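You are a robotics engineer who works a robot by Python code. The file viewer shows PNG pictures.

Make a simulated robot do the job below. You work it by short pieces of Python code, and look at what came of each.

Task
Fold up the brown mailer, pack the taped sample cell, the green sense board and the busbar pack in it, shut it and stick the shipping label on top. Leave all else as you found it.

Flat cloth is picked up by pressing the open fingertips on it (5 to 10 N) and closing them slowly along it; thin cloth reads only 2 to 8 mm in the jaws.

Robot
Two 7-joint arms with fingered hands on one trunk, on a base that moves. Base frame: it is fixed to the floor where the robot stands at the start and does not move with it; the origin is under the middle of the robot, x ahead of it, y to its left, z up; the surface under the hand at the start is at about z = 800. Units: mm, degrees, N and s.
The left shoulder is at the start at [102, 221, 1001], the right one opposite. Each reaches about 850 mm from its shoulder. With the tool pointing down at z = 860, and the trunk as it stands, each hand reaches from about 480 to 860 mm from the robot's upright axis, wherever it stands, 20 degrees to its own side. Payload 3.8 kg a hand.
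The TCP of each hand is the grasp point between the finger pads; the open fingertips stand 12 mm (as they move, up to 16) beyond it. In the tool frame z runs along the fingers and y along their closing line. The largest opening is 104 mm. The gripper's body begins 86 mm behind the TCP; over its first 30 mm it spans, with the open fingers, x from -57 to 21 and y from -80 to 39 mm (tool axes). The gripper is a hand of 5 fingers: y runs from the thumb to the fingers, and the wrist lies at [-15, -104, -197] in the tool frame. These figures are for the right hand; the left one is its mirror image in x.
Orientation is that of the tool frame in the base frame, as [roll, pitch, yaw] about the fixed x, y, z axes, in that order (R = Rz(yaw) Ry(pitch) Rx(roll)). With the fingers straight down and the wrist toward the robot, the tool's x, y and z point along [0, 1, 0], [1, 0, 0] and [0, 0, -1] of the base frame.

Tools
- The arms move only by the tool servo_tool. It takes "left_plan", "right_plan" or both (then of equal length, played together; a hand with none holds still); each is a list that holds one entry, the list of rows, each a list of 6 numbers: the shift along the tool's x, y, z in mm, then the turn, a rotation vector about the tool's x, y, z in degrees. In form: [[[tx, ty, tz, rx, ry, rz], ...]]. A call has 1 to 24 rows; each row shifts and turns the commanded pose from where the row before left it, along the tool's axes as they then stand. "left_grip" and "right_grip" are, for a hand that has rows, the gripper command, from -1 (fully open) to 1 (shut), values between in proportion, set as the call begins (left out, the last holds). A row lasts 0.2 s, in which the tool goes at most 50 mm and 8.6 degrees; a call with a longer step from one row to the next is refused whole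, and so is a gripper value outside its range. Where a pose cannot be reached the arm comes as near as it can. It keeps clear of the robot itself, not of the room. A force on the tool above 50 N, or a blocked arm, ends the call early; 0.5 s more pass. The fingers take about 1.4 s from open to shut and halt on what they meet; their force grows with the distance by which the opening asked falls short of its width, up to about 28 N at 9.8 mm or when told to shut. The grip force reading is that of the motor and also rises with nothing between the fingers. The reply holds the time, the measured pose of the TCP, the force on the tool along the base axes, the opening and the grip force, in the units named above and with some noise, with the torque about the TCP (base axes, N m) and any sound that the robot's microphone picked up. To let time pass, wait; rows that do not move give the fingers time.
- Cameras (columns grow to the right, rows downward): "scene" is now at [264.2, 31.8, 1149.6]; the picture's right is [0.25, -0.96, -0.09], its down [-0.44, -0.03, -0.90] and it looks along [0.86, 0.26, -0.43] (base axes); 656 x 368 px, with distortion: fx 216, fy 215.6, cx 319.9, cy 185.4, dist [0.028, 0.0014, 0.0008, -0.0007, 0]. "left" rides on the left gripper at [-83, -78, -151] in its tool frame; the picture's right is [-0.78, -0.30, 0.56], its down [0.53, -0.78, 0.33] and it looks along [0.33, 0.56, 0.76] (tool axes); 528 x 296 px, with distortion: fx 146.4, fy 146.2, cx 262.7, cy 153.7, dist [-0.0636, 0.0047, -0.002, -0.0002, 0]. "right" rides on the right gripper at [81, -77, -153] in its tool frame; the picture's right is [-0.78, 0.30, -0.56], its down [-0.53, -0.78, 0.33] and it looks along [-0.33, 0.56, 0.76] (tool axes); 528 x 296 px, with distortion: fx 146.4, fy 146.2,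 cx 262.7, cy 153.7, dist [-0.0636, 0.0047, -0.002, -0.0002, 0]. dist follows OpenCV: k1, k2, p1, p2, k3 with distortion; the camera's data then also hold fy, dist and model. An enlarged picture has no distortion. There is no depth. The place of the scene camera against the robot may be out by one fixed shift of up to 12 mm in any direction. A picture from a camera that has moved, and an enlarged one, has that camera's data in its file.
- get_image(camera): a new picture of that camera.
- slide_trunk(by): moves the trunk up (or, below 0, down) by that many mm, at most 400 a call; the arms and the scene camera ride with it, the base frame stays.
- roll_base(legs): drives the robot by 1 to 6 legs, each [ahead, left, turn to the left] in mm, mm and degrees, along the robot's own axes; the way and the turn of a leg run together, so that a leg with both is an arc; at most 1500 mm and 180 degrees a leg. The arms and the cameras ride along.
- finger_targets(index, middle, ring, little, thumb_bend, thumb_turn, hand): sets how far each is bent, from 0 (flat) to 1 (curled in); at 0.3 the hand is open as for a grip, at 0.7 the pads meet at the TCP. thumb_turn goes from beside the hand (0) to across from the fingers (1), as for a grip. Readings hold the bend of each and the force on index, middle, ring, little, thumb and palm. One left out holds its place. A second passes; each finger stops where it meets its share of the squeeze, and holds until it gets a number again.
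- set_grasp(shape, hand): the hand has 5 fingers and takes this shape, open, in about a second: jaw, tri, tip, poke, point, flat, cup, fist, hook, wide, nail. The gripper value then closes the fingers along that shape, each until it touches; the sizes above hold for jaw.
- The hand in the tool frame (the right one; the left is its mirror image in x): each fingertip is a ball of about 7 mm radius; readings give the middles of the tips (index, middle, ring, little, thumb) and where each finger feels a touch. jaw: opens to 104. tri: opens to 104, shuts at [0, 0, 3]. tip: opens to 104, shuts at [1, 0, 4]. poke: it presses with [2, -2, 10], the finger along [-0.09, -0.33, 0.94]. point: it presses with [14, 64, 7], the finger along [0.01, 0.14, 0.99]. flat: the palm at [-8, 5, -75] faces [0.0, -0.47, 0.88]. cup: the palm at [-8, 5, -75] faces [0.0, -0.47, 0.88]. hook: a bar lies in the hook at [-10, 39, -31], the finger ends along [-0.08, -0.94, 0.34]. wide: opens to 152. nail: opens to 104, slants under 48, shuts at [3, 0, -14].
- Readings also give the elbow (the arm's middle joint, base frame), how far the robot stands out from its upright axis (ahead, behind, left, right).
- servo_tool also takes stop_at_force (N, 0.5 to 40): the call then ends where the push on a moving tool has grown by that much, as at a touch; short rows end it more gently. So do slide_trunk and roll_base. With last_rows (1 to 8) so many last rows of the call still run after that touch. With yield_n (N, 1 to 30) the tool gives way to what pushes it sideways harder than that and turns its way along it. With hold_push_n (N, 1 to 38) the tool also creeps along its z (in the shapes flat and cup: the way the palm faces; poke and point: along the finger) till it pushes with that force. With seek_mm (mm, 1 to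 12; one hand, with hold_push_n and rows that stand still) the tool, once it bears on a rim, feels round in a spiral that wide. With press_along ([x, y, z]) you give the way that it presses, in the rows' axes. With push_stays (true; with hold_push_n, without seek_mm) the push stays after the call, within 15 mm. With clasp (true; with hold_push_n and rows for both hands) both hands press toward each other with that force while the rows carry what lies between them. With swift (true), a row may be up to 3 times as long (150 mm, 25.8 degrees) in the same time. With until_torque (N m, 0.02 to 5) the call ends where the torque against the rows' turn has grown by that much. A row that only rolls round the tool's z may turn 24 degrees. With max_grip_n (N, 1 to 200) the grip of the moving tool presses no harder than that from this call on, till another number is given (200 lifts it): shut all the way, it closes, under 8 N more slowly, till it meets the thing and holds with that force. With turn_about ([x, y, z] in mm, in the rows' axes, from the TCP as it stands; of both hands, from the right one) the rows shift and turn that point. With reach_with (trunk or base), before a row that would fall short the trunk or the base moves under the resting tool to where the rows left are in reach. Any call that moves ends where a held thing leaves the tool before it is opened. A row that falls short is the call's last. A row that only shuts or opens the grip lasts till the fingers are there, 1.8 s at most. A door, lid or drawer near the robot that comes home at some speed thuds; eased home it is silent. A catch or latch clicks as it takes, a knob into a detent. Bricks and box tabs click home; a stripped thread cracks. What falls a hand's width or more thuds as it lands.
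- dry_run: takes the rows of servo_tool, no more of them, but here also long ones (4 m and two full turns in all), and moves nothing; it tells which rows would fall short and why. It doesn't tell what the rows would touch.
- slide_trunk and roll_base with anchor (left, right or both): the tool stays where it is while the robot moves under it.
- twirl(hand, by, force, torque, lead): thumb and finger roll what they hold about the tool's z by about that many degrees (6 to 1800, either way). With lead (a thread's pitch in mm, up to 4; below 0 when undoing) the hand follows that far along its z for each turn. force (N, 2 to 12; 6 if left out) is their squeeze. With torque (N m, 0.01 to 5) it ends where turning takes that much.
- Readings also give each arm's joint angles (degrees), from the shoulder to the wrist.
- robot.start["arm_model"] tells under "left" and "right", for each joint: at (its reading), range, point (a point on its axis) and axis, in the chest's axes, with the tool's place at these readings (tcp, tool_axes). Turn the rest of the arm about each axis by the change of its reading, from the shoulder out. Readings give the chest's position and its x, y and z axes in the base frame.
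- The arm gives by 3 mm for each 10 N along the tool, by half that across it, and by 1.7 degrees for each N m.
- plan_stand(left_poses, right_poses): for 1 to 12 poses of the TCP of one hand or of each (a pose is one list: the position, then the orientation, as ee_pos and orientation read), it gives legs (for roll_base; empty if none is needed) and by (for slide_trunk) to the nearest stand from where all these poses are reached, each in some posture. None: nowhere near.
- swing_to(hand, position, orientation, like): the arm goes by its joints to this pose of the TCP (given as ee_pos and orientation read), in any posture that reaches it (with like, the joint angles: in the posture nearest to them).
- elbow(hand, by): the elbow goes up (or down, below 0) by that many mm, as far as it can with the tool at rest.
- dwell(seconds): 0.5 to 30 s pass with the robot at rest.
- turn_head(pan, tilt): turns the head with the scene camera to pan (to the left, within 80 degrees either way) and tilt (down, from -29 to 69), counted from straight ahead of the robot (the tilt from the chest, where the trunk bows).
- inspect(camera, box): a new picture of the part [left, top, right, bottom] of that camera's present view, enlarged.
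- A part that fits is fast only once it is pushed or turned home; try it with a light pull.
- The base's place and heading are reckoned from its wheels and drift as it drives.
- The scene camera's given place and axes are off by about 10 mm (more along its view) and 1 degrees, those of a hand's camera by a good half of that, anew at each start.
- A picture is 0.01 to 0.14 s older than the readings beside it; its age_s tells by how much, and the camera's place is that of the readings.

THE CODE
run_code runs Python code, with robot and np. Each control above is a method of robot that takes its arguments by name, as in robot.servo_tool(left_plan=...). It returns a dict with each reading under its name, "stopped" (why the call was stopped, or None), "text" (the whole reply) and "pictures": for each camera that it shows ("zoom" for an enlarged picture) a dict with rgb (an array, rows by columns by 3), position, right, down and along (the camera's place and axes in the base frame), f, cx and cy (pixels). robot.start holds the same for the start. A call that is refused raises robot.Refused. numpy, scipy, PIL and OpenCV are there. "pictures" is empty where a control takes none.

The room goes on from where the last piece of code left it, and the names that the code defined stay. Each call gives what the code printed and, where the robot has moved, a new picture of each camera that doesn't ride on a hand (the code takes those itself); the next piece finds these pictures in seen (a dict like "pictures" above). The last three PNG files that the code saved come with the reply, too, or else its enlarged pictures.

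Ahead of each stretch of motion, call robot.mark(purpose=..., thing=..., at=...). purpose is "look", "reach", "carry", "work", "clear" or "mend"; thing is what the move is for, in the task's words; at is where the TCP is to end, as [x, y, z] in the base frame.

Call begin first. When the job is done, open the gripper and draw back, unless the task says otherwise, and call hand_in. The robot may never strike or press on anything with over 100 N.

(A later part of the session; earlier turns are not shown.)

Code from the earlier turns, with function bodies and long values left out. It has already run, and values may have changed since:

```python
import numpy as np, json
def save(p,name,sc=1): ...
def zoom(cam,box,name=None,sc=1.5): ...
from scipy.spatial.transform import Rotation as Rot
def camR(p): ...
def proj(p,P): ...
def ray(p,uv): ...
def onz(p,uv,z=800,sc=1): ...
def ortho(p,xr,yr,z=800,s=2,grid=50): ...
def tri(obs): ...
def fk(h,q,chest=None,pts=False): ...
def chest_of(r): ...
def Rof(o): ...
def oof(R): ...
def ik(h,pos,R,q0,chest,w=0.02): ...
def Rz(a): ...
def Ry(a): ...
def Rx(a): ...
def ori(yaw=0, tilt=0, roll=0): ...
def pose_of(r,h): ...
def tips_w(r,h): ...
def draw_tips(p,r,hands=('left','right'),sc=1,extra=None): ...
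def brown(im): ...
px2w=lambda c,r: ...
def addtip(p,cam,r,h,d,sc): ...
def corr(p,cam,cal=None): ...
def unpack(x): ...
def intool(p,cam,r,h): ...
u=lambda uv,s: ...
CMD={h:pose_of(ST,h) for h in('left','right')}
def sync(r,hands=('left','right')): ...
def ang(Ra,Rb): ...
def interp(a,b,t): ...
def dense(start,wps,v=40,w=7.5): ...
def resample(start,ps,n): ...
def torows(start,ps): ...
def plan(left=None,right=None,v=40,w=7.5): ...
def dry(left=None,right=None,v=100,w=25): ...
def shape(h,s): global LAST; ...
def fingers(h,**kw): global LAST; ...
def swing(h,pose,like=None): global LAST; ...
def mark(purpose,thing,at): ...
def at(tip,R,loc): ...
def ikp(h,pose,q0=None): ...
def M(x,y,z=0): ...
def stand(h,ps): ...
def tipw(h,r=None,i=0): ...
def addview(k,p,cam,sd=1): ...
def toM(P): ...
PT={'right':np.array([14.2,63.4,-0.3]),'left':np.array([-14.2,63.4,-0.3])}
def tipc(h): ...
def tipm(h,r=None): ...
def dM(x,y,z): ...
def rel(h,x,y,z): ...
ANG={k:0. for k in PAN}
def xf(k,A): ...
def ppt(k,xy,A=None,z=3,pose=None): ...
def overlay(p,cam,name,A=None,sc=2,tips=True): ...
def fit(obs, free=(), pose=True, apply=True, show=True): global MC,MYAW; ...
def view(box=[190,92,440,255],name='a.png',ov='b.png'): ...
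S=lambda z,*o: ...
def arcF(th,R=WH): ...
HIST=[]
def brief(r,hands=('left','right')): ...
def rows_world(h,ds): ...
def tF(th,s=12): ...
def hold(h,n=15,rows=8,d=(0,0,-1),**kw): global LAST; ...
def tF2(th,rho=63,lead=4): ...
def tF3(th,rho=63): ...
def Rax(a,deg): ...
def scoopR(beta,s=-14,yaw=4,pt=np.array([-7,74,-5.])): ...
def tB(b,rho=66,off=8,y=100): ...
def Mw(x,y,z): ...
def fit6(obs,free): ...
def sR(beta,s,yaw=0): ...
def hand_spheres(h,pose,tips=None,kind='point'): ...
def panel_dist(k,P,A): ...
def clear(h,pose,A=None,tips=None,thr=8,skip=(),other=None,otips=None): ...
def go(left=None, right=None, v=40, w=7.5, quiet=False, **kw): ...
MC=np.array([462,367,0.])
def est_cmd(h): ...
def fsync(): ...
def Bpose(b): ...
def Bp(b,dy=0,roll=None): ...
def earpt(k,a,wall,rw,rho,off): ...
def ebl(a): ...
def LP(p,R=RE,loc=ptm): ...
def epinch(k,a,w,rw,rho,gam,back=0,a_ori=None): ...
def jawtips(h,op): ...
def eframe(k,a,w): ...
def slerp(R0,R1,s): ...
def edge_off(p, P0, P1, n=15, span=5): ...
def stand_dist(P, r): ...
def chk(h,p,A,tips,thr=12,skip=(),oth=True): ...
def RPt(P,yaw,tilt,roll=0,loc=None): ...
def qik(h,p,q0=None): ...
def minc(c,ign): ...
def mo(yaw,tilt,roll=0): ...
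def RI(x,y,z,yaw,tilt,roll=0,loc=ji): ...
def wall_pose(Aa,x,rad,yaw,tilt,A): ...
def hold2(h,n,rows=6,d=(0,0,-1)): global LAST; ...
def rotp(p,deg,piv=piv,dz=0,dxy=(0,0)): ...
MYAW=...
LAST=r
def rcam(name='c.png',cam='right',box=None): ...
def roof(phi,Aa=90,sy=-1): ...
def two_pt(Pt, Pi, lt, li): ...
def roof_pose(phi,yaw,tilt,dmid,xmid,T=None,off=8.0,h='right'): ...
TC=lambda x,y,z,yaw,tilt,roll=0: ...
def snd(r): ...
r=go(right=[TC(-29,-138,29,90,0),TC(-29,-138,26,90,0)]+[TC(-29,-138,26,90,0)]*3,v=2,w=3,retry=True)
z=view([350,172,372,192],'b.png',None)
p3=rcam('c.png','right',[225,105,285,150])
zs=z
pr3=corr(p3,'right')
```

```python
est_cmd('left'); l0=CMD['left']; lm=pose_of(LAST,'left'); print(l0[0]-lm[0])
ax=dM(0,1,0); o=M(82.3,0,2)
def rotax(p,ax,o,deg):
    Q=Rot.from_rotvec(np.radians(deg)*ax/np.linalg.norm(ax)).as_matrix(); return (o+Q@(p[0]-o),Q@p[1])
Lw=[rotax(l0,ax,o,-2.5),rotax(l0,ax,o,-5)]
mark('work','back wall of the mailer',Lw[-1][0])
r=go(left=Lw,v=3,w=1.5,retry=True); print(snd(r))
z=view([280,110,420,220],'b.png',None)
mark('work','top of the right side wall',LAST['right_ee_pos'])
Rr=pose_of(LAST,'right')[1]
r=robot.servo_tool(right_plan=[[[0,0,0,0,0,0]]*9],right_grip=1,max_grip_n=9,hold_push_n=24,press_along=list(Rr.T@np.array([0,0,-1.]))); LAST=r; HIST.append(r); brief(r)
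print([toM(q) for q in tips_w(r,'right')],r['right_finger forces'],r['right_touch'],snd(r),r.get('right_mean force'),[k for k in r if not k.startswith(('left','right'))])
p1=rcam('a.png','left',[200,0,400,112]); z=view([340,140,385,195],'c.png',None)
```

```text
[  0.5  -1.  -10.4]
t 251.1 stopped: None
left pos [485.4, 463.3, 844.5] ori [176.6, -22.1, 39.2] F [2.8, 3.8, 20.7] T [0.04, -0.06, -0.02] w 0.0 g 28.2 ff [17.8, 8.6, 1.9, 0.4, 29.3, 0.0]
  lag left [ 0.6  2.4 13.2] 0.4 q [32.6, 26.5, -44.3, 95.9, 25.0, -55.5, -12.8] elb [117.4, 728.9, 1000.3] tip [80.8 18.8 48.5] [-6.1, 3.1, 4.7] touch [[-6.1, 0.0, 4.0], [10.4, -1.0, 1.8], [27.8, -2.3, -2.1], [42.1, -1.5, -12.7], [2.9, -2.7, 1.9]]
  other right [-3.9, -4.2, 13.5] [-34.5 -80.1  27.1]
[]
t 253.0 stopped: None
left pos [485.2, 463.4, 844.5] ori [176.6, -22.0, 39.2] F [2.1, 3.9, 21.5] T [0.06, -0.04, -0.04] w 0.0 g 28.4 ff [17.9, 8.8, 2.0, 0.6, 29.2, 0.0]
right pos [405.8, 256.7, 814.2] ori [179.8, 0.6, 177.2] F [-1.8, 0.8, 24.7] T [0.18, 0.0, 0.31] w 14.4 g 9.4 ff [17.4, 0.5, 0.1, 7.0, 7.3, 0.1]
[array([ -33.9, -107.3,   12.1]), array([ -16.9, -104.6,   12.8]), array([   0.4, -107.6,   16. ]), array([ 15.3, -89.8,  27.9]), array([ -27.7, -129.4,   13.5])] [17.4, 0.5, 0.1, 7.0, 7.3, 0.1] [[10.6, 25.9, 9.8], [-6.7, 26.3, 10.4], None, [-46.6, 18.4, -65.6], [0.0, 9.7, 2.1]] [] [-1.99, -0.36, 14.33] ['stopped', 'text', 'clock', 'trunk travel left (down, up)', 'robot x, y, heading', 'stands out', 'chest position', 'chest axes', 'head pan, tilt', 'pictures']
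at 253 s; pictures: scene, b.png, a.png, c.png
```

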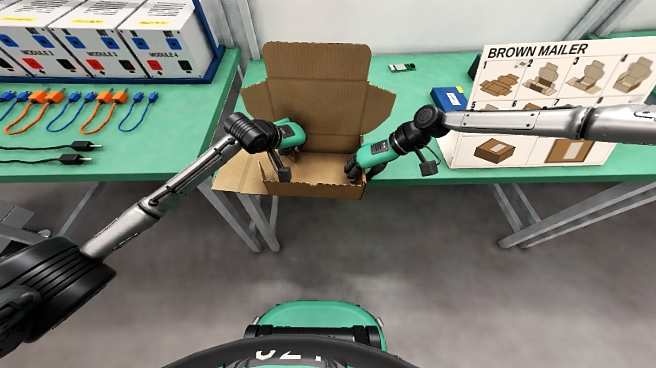

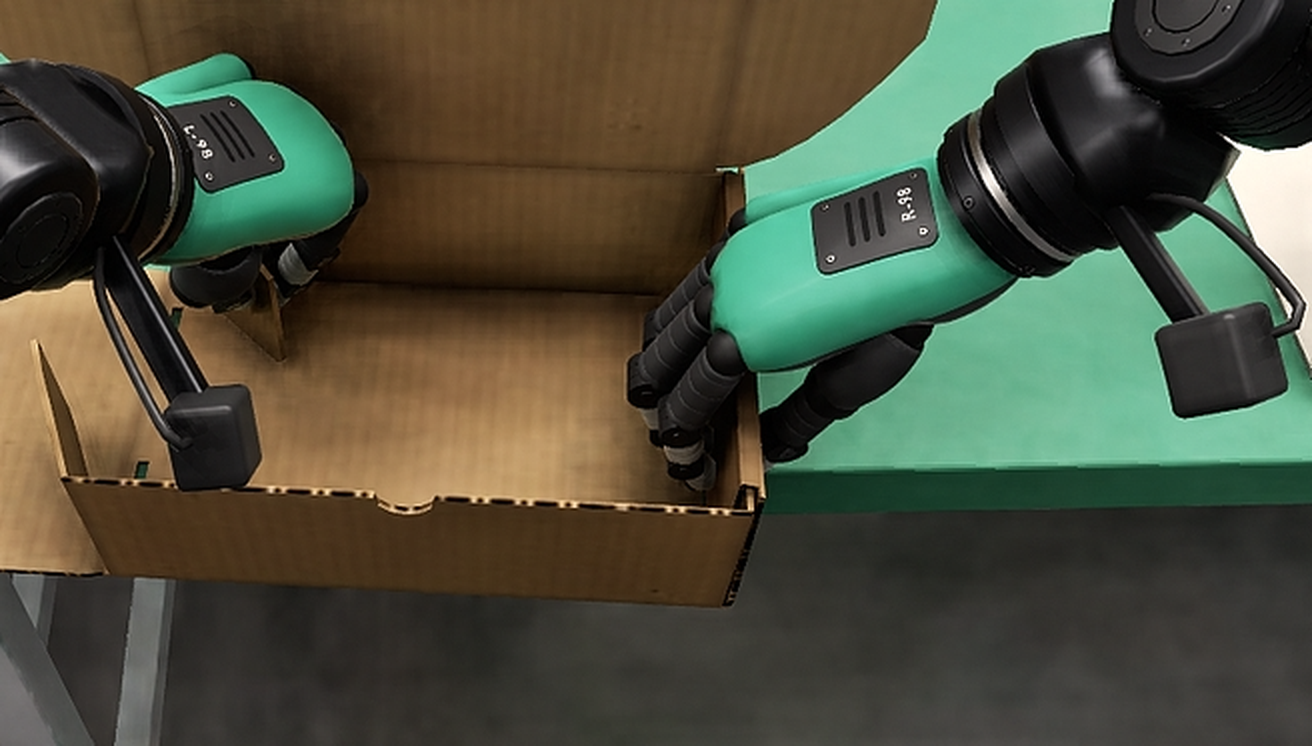

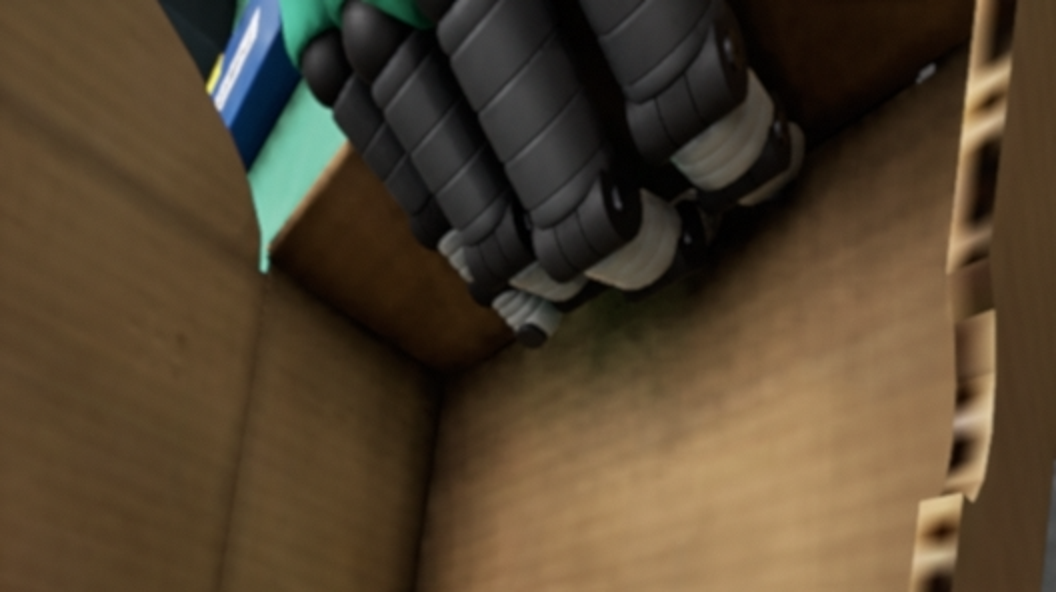

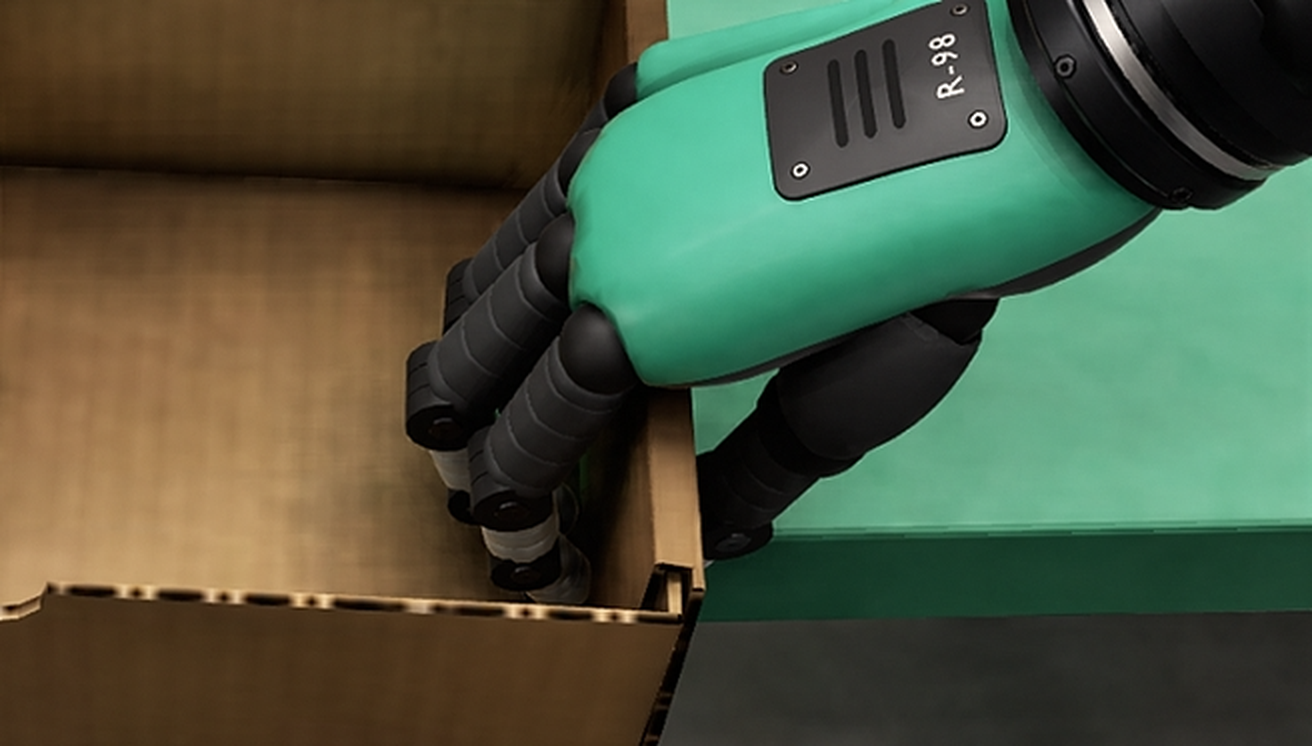

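```python
for r_ in HIST:
    s=snd(r_)
    if s: print(r_['clock'],s)
allk=set()
for r_ in HIST: allk|=set(r_.keys())
print(allk)
p1=rcam('a.png','left',[335,0,400,45]); z=view([350,172,372,192],'b.png',None); p3=rcam('c.png','right',[215,95,295,155])
```

```text
{"right joints allow a turn about the tool's z of", 'right_mean force', 'pictures', 'right_torque', 'stopped in row 4 (left hand)', 'chest position', "left joints allow a turn about the tool's z of", 'right_gripper_force', 'chest axes', 'right_shape', 'left_joint angles', 'left_torque', 'stopped in row 4 (right hand)', 'left_shape', 'left_finger forces', 'left_mean force', 'left_width', 'left_still pressing with', 'left_elbow', 'right_bend', 'right_finger forces', 'right_touch', 'head pan, tilt', 'left_contact_force', 'robot x, y, heading', 'stopped in row 8 (right hand)', 'right_orientation', 'right_ee_pos', 'text', 'stopped', 'left_gripper_force', 'left_touch', 'clock', 'stands out', 'left_ee_pos', 'right_still pressing with', 'right_fingertips', 'right_width', 'left_orientation', 'right_joint angles', 'left_fingertips', 'trunk travel left (down, up)', 'right_elbow', 'left_bend', 'right_contact_force'}
at 253 s; pictures: a.png, b.png, c.png
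```

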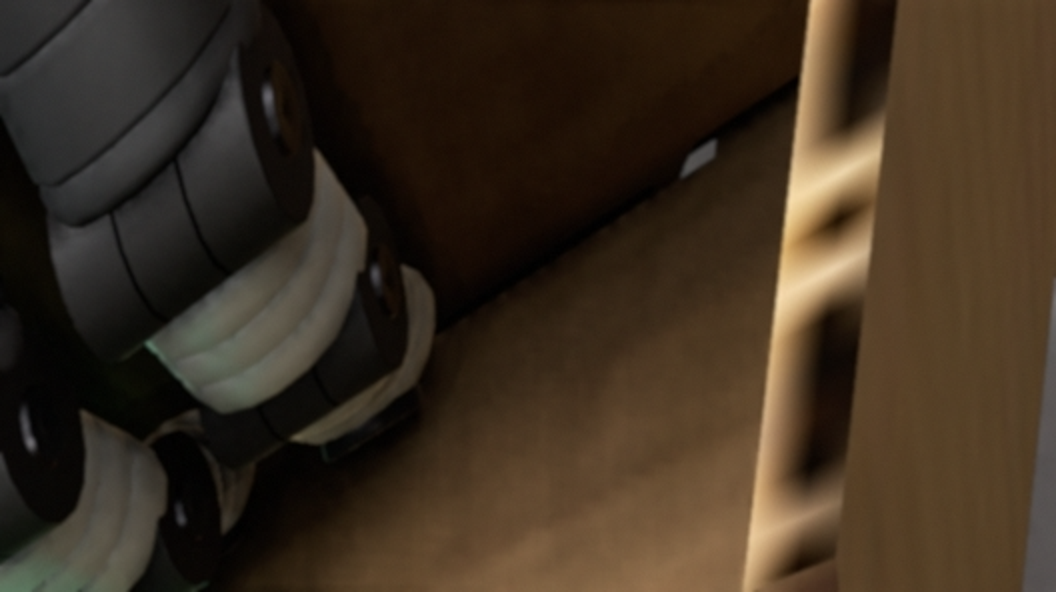

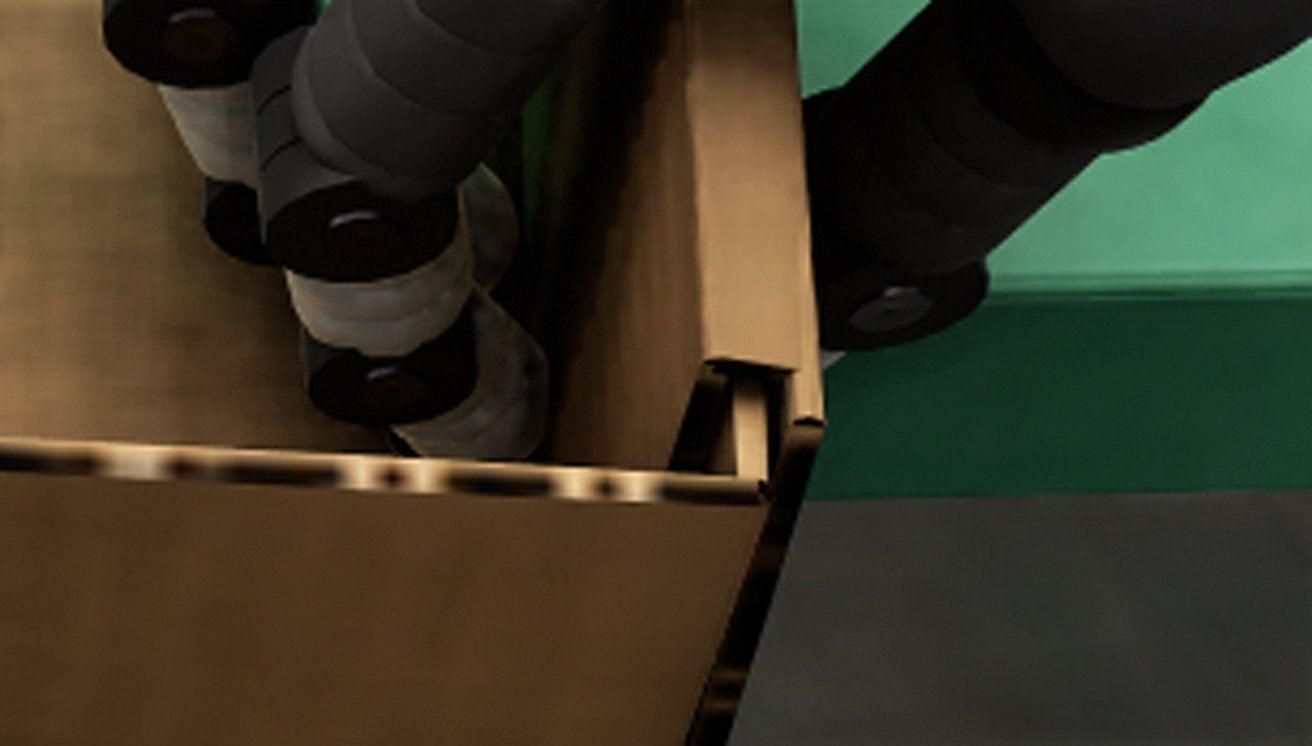

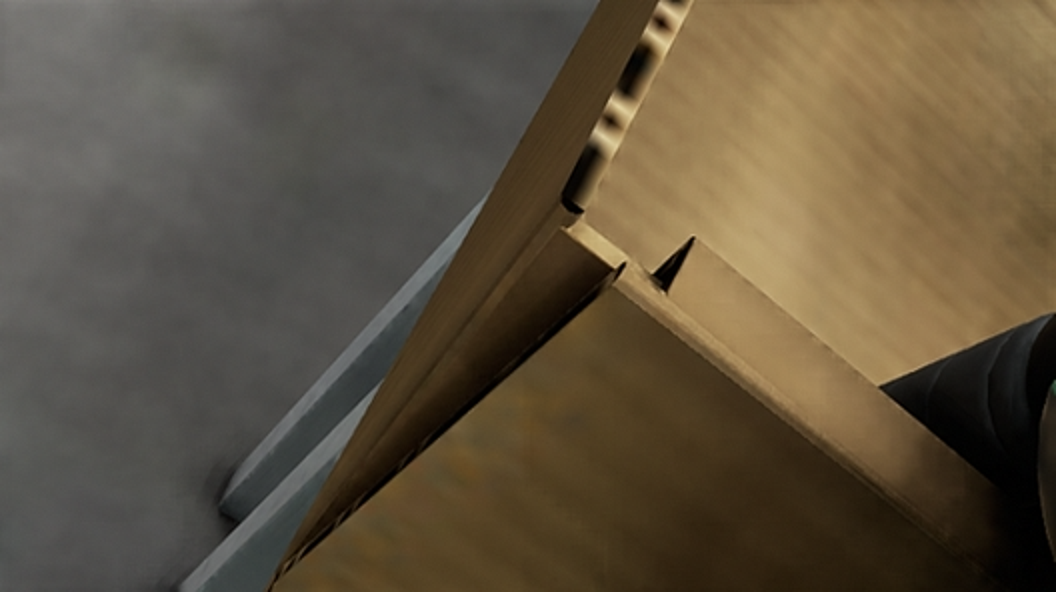

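```python
Rr=pose_of(LAST,'right')[1]; rv=Rr.T@dM(0,1,0)*1.6
rows=[[0,0,0,*rv]]*5+[[0]*6]*5
mark('work','top of the right side wall',LAST['right_ee_pos'])
r=robot.servo_tool(right_plan=[rows],hold_push_n=28,press_along=list(Rr.T@np.array([0,0,-1.])),turn_about=[-46.6,18.4,-65.6]); LAST=r; HIST.append(r); brief(r)
print([toM(q) for q in tips_w(r,'right')],r['right_finger forces'],r['right_touch'],snd(r),r.get('right_mean force'),[k for k in r if not k.startswith(('left','right'))])
p1=rcam('a.png','left',[335,0,400,45]); z=view([350,172,372,192],'b.png',None); z=view([280,110,420,220],'c.png',None)
```

```text
t 255.2 stopped: None
left pos [485.2, 463.4, 844.4] ori [176.5, -22.0, 39.3] F [2.3, 2.9, 21.4] T [0.05, -0.03, -0.02] w 0.0 g 28.0 ff [17.7, 8.7, 2.0, 0.5, 29.4, 0.0]
right pos [402.5, 256.0, 814.3] ori [-179.9, -5.4, 177.4] F [6.1, 3.1, 27.5] T [-0.21, -0.79, 0.48] w 13.7 g 8.8 ff [5.8, 6.4, 2.7, 13.2, 8.7, 0.1]
  > heard: click, click
[array([ -37.7, -109.5,   12.7]), array([ -20.9, -107.6,   12.3]), array([  -3. , -108.4,   13. ]), array([ 11.5, -95.3,  22.3]), array([ -28.8, -132. ,   13.4])] [5.8, 6.4, 2.7, 13.2, 8.7, 0.1] [[1.1, 25.1, 10.6], [-15.8, 25.0, 8.8], [-32.2, 25.3, 7.9], [-46.8, 17.6, -69.4], [-2.3, 8.7, 1.9]] ['heard: click, click'] [5.41, 2.93, 27.12] ['stopped', 'text', 'clock', 'trunk travel left (down, up)', 'robot x, y, heading', 'stands out', 'chest position', 'chest axes', 'head pan, tilt', 'heard', 'pictures']
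at 255 s; pictures: scene, a.png, b.png, c.png
```

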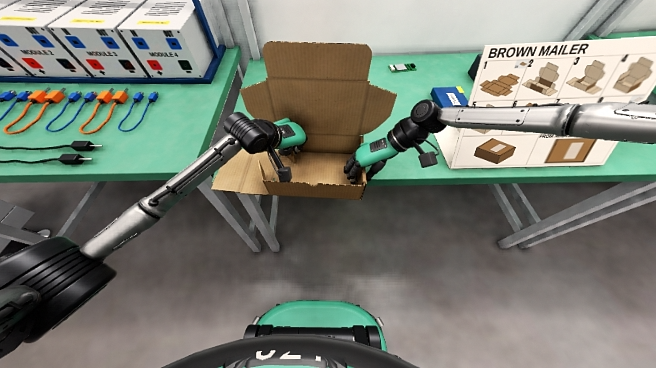

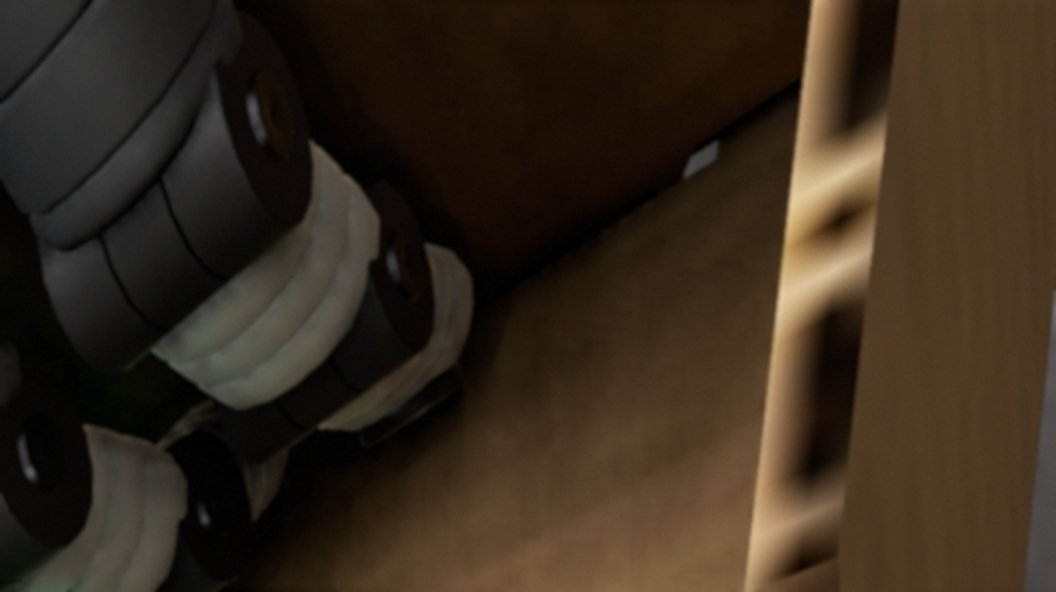

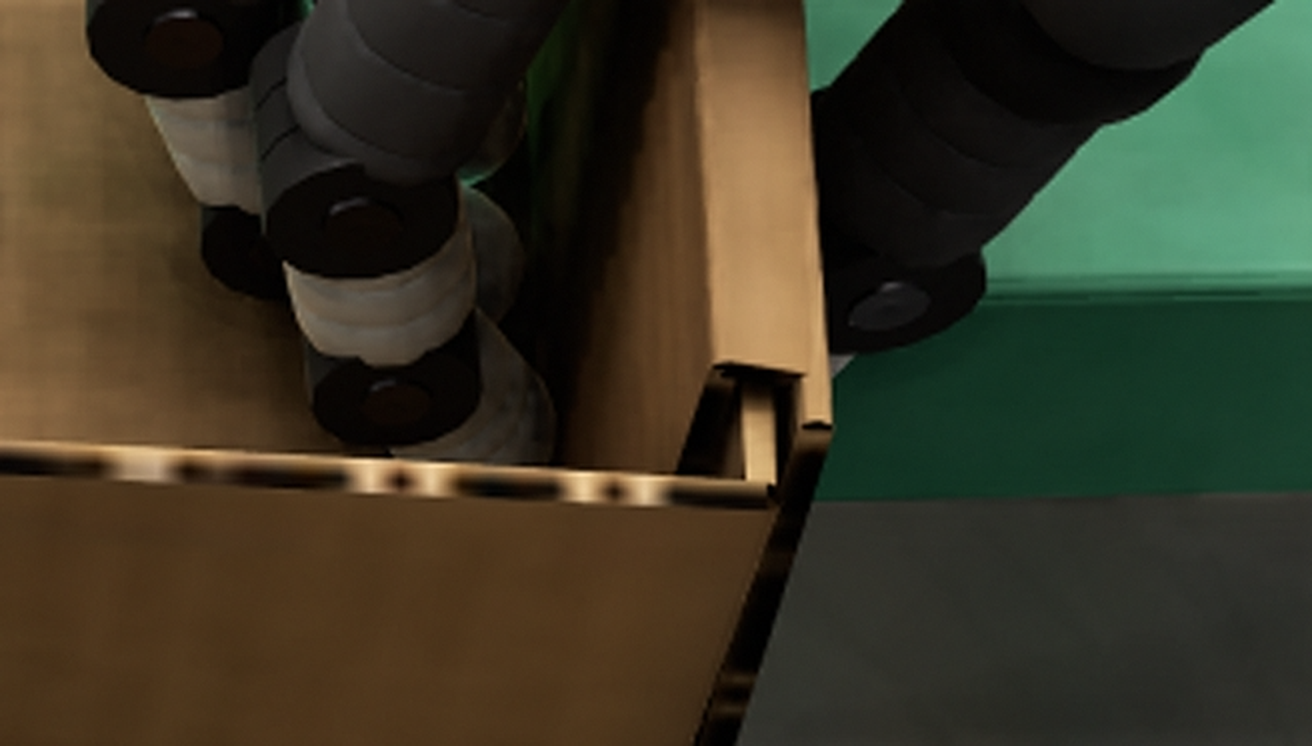

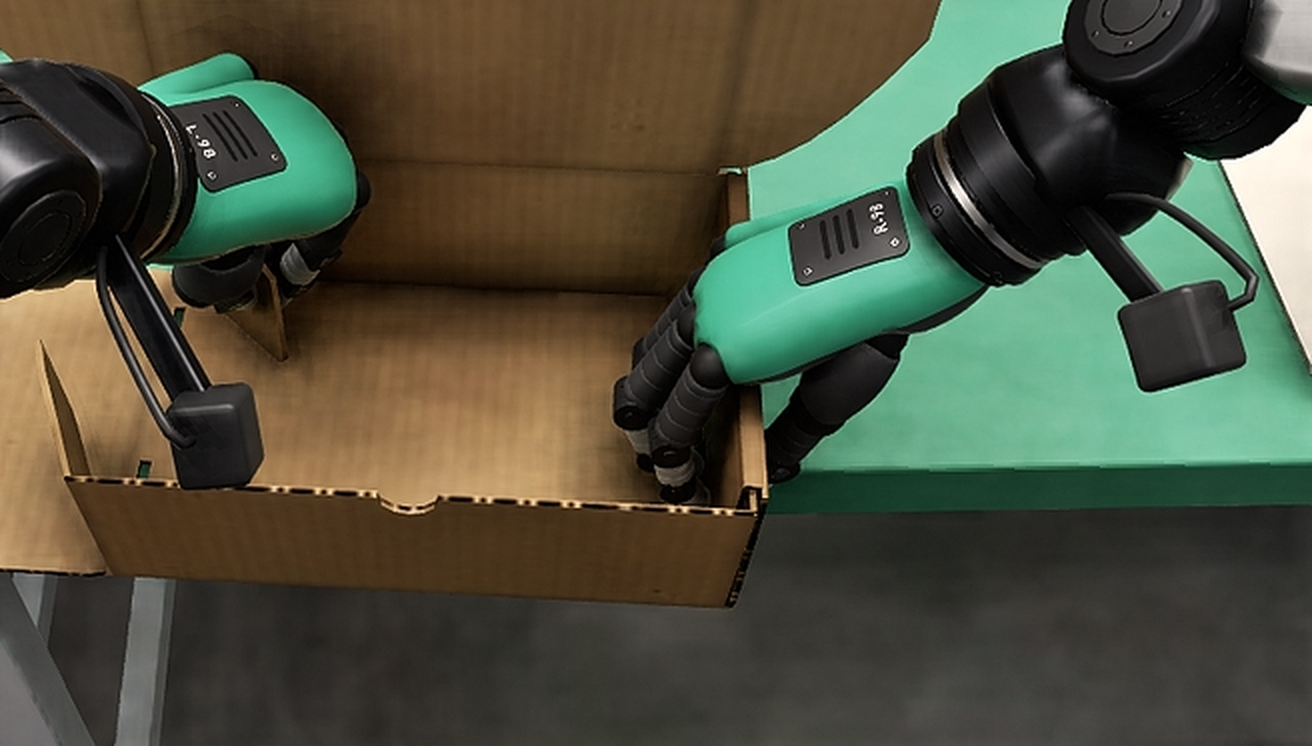

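```python
z=view([210,95,450,230],'a.png',None)
est_cmd('left'); lm=pose_of(LAST,'left')
l1=(lm[0]+np.array([0.5,0,3.0]),lm[1])
cz=M(82.3,122,0); zax=np.array([0,0,1.])
l2=rotax(l1,zax,cz,-20); l3=rotax(l1,zax,cz,-42)
print(toM(l2[0]),toM(l3[0]),toM(lm[0]))
mark('clear','left back ear of the mailer',l3[0]+np.array([0,0,60]))
r=go(left=[l1],v=12,retry=True,left_grip=0.62)
l3=(l3[0]+np.array([0,0,8]),l3[1]); l4=(l3[0]+dM(-8,22,62),l3[1])
r=go(left=[l2,l3,l4],v=25,retry=True,left_grip=0.2)
ANG.update(eBL=72,B=87,lid=0,F=86,eFL=66,AR=90,SR=90,IR=90,eFR=90,eBR=90)
z=view([210,95,450,230],'a.png','b.png')
```

```text
[29.  93.4 48.4] [ 22.1 115.5  48.4] [41.5 76.9 45.4]
t 256.8 stopped: None
left pos [485.6, 465.4, 844.0] ori [177.5, -21.4, 38.9] F [0.3, 0.3, 0.4] T [0.01, 0.01, 0.05] w 20.5 g 0.0 ff [0.1, 0.0, 0.1, 0.0, 0.2, 0.1]
  lag left [-0.1  2.  -3.4] 1.1 q [33.2, 26.4, -44.3, 95.7, 26.1, -56.7, -13.1] elb [119.6, 723.4, 998.7] tip [81.  21.  47.1] [-6.4, 17.2, 3.4] touch [None, None, None, None, [-2.4, -12.7, 3.1]]
  other right [4.1, 0.9, 25.8] [-36.7 -74.4  13.3]
t 259.0 stopped: None
left pos [460.7, 526.1, 913.1] ori [176.8, -21.1, -3.1] F [0.4, -0.4, 0.6] T [-0.01, 0.0, -0.02] w 41.7 g 0.1 ff [0.0, 0.1, 0.0, 0.0, 0.1, 0.0]
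  lag left [-0.2  0.8 -4.3] 1.0 q [42.5, 43.5, -41.6, 94.4, 83.9, -63.7, -72.4] elb [127.1, 801.2, 1061.7] tip [  4.  69. 117.] [-6.6, 27.5, 4.1] touch None
  other right [3.7, 0.3, 27.2] [-36.8 -74.5  13.4]
at 259 s; pictures: scene, a.png, b.png
```

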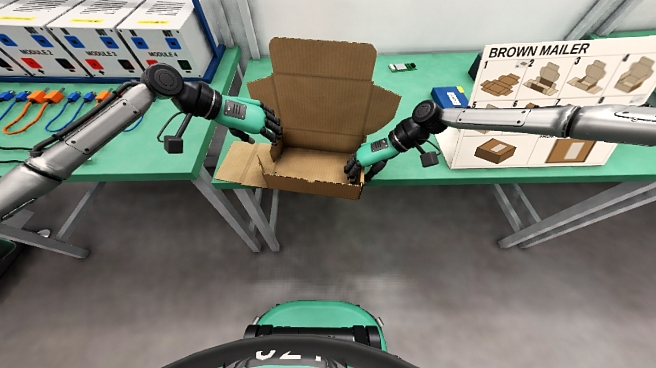

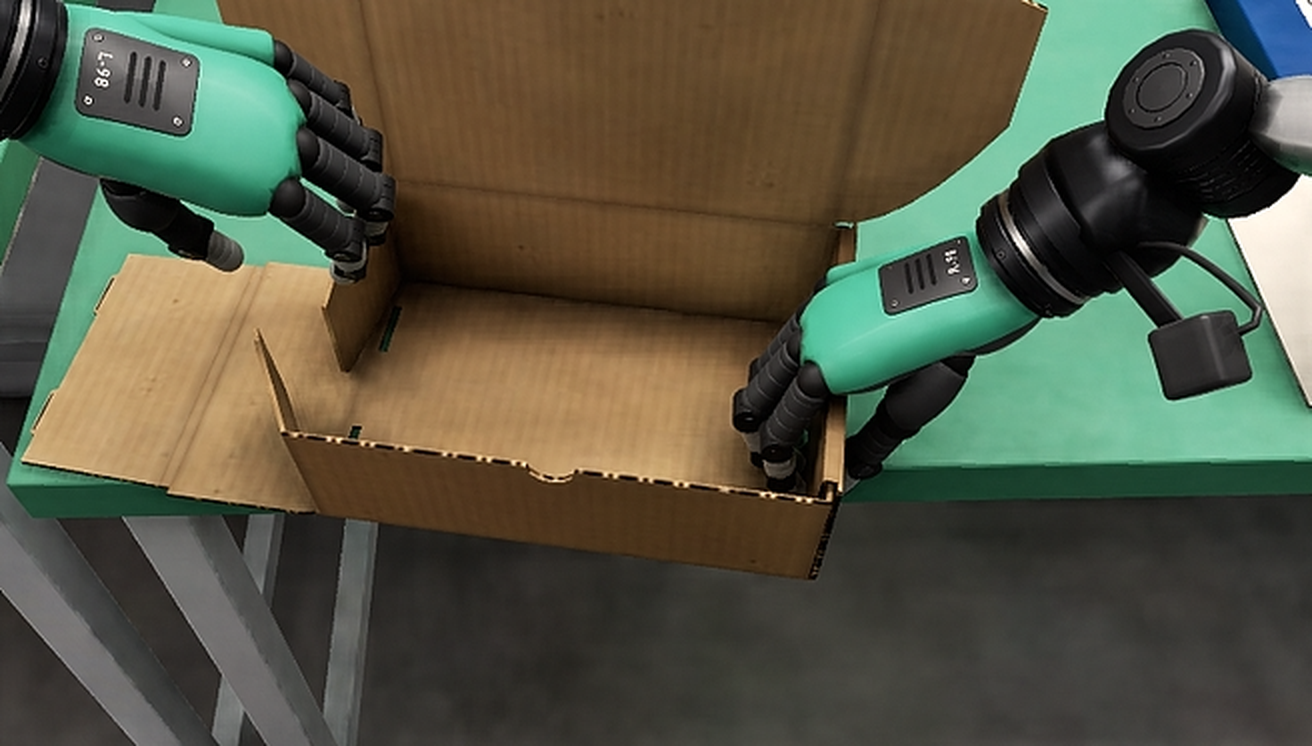

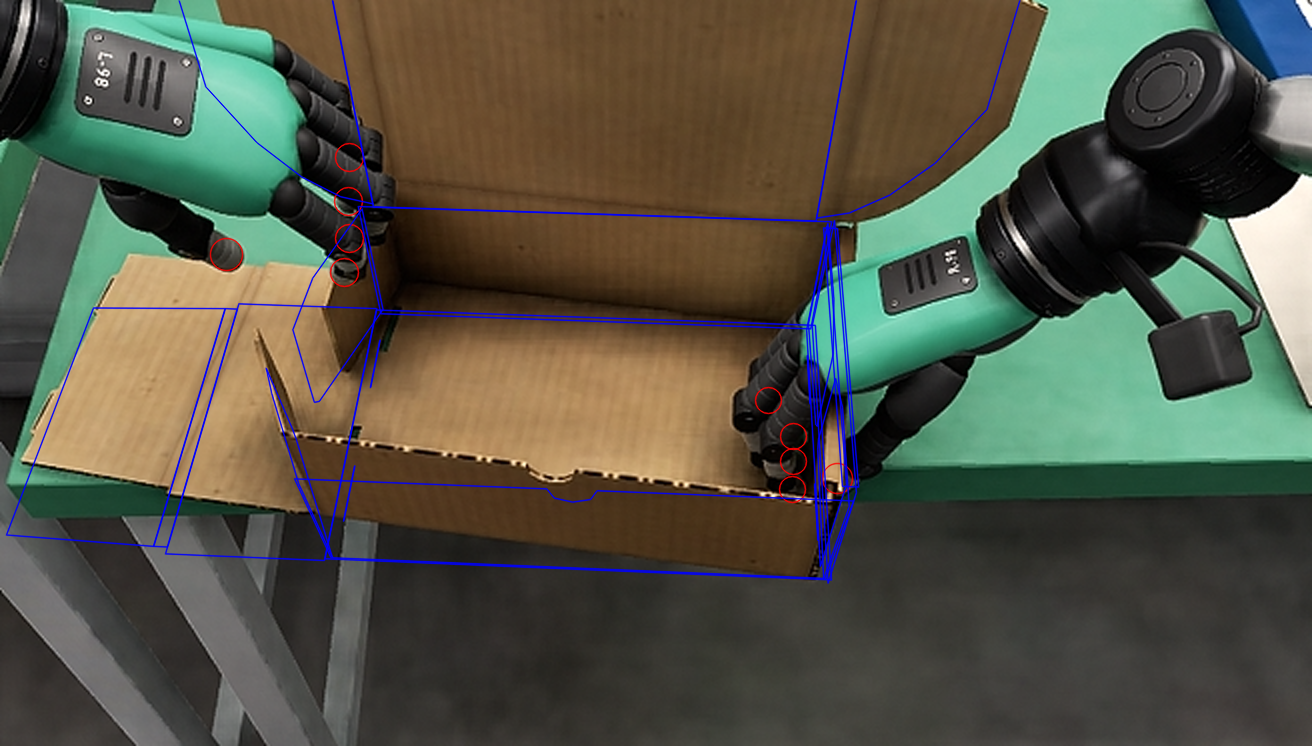

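```python
obs=S(z,('IL',(-76.3,286.5),(22,459)),('IL',(76.3,286.5),(130,255)),('AL',(-83.3,204),(168,492)),('AL',(83.3,204),(266,263)),('base',(26,119),(384,350)),('base',(60,119),(397,307)),('base',(-26,119),(358,427)),('base',(-82.3,124.5),(315,510)),('base',(-82.3,-124.5),(812,577)),('F',(-159.6,122),(283,432)),('F',(-159.6,0),(553,467)),('dR',(228.6,-183),(1010,127)),('dR',(287.6,-183),(1048,10)),('eBL',(88.3,200),(343,371)),('eBL',(142.6,200),(324,311)),('eFL',(-142.6,200),(257,331)))
fit(obs,free=('B','F','eBL','eFL'))
overlay(z,'scene','b.png'); print([toM(q) for q in tips_w(LAST,'right')],LAST['right_torque'],LAST['right_contact_force'])
p1=rcam('c.png','left')
```

```text
pose [453.1 388.1  -8.9] {'B': np.float64(89.5), 'F': np.float64(84.6), 'eBL': np.float64(79.4), 'eFL': np.float64(59.3)} res [-0.5  2.4 -0.3 -0.5 -0.2  1.2  1.  -1.3 -0.4  0.9  0.8 -0.3  0.2 -0.7  1.7  1.2 -0.1  0.4  1.3  0.4 -0.3 -0.2 -1.5  0.3 -0.7  0.8  0.4 -0.2 -0.  -5.2 -0.3 -2.1]
[array([ -38.3, -110.5,   12.9]), array([ -21.5, -110. ,   13.2]), array([  -4.9, -109. ,   12.3]), array([  9.2, -93.6,  21.8]), array([ -29. , -132.5,   13.7])] [0.49, -0.57, 0.06] [3.7, 0.3, 27.2]
at 259 s; pictures: b.png, c.png
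```

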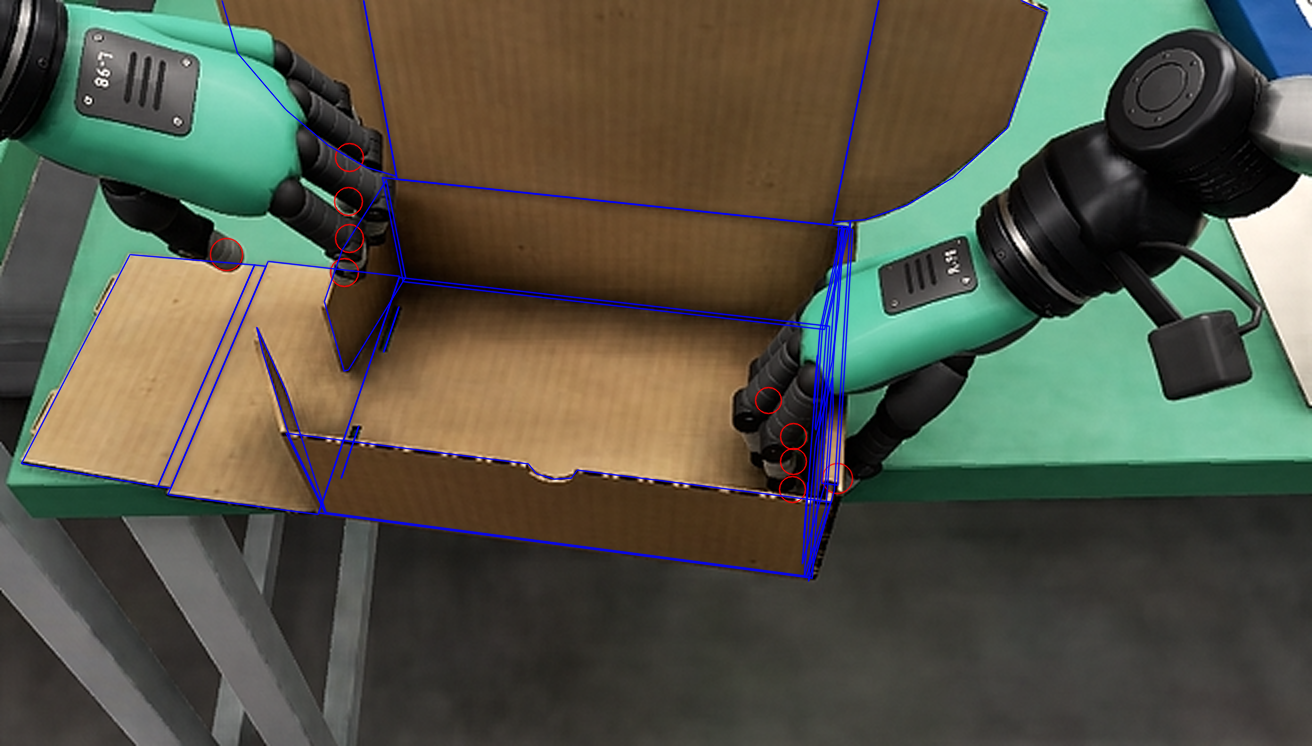

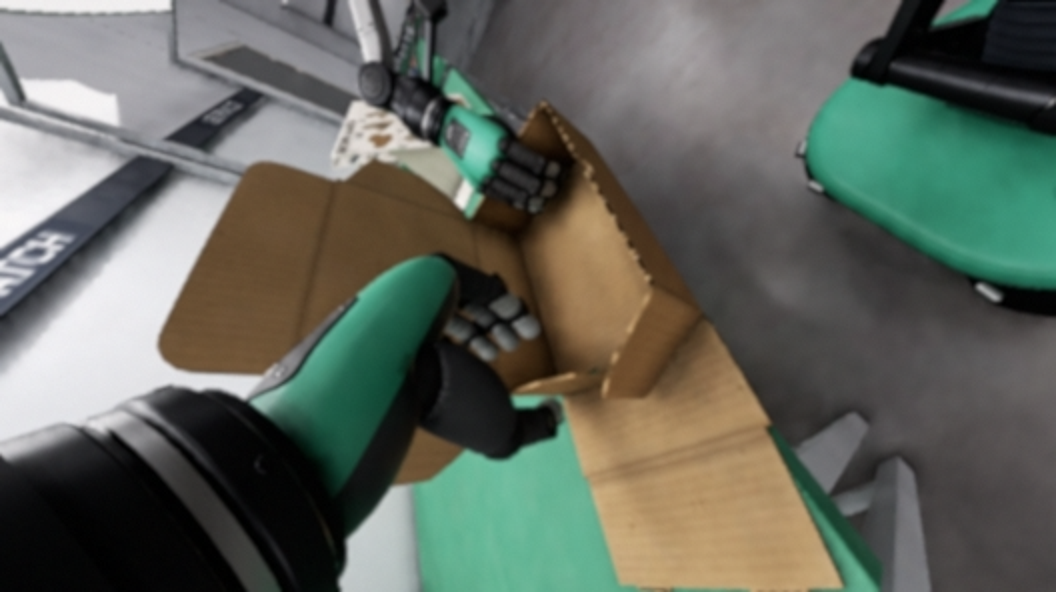

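```python
est_cmd('right'); rm=pose_of(LAST,'right'); sync(LAST,('left',))
pv=np.array([404.,268.,0]); r1=(rm[0]+np.array([0,0,2.0]),rm[1])
Rs=[r1,rotp(r1,3,pv,dxy=(6,0)),rotp(r1,7,pv,dxy=(14,0)),rotp(r1,11,pv,dxy=(22,0))]
MC_old=MC.copy(); MY_old=MYAW
MC[:2]=(pv+Rz(11)@(MC-pv))[:2]+[22,0]; MYAW+=11; print(MC,MYAW)
JL=[[-6,59,3],[11,59,4],[28,60,0],[43,57,-19],[0,-60,2]]; jl=np.array(JL[0],float); PT['left']=jl
def LI(x,y,z,yaw,tilt,roll=0,loc=jl): return at(M(x,y,z),mo(yaw,tilt,roll),loc)
Ls=[LI(-20,150,135,-70,12),LI(-70,190,110,-45,28),LI(-115,195,40,-30,44),LI(-112,188,-28,-26,52)]
ANG.update(eBL=77,eFL=60)
for p in Ls: print(chk('left',p,ANG,JL,oth=False))
d=dry(left=Ls,right=Rs)
if 'every row' in d['text']:
    mark('reach','left side wall of the mailer',Ls[-1][0])
    r=go(left=Ls,right=Rs,v=35,w=7,retry=True,left_grip=-1,right_grip=1,max_grip_n=18)
    z=view([190,95,430,230],'a.png','b.png')
```

```text
[451.3 395.2   0. ] 2.1379243695409436
{}
{}
{}
{}
every row is in reach
left fingertips at the last pose, as now bent (base frame): [[317.0, 585.0, 747.0], [323.0, 601.0, 747.0], [328.0, 617.0, 749.0], [326.0, 634.0, 759.0], [286.0, 605.0, 703.0]]
right fingertips at the last pose, as now bent (base frame): [[412.0, 279.0, 812.0], [429.0, 281.0, 812.0], [446.0, 282.0, 811.0], [459.0, 298.0, 822.0], [422.0, 258.0, 813.0]]
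t 263.7 stopped: None
left pos [302.0, 598.2, 727.4] ori [127.9, -0.2, 66.3] F [-0.1, 0.4, -0.4] T [0.03, 0.0, 0.02] w 97.3 g 0.1 ff [0.0, 0.0, 0.1, 0.0, 0.0, 0.1]
right pos [421.4, 252.6, 814.3] ori [178.9, -6.8, -172.4] F [-0.4, 0.2, 1.7] T [0.06, -0.06, -0.08] w 14.3 g 17.5 ff [8.3, 6.0, 0.1, 0.0, 10.1, 0.1]
  lag left [ 2.6 -1.8  1. ] 0.3 q [-26.4, 3.7, 10.4, 88.4, 134.3, -44.9, -134.9] elb [-151.2, 641.4, 960.1] tip [-109.5  186.   -26.9] [-5.2, 56.6, 3.1] touch None
  lag right [-5.4 -4.1 -1.4] 0.5 q [80.9, 35.0, -108.6, 65.0, 135.4, -59.6, -86.7] elb [212.9, 26.7, 1160.0] tip [-46.9 -83.2  14.2] [5.8, 28.9, 3.9] touch [[7.0, 24.0, 4.1], [-13.9, 23.7, 8.0], None, None, [-1.9, 13.1, 0.7]]
at 264 s; pictures: scene, a.png, b.png
```

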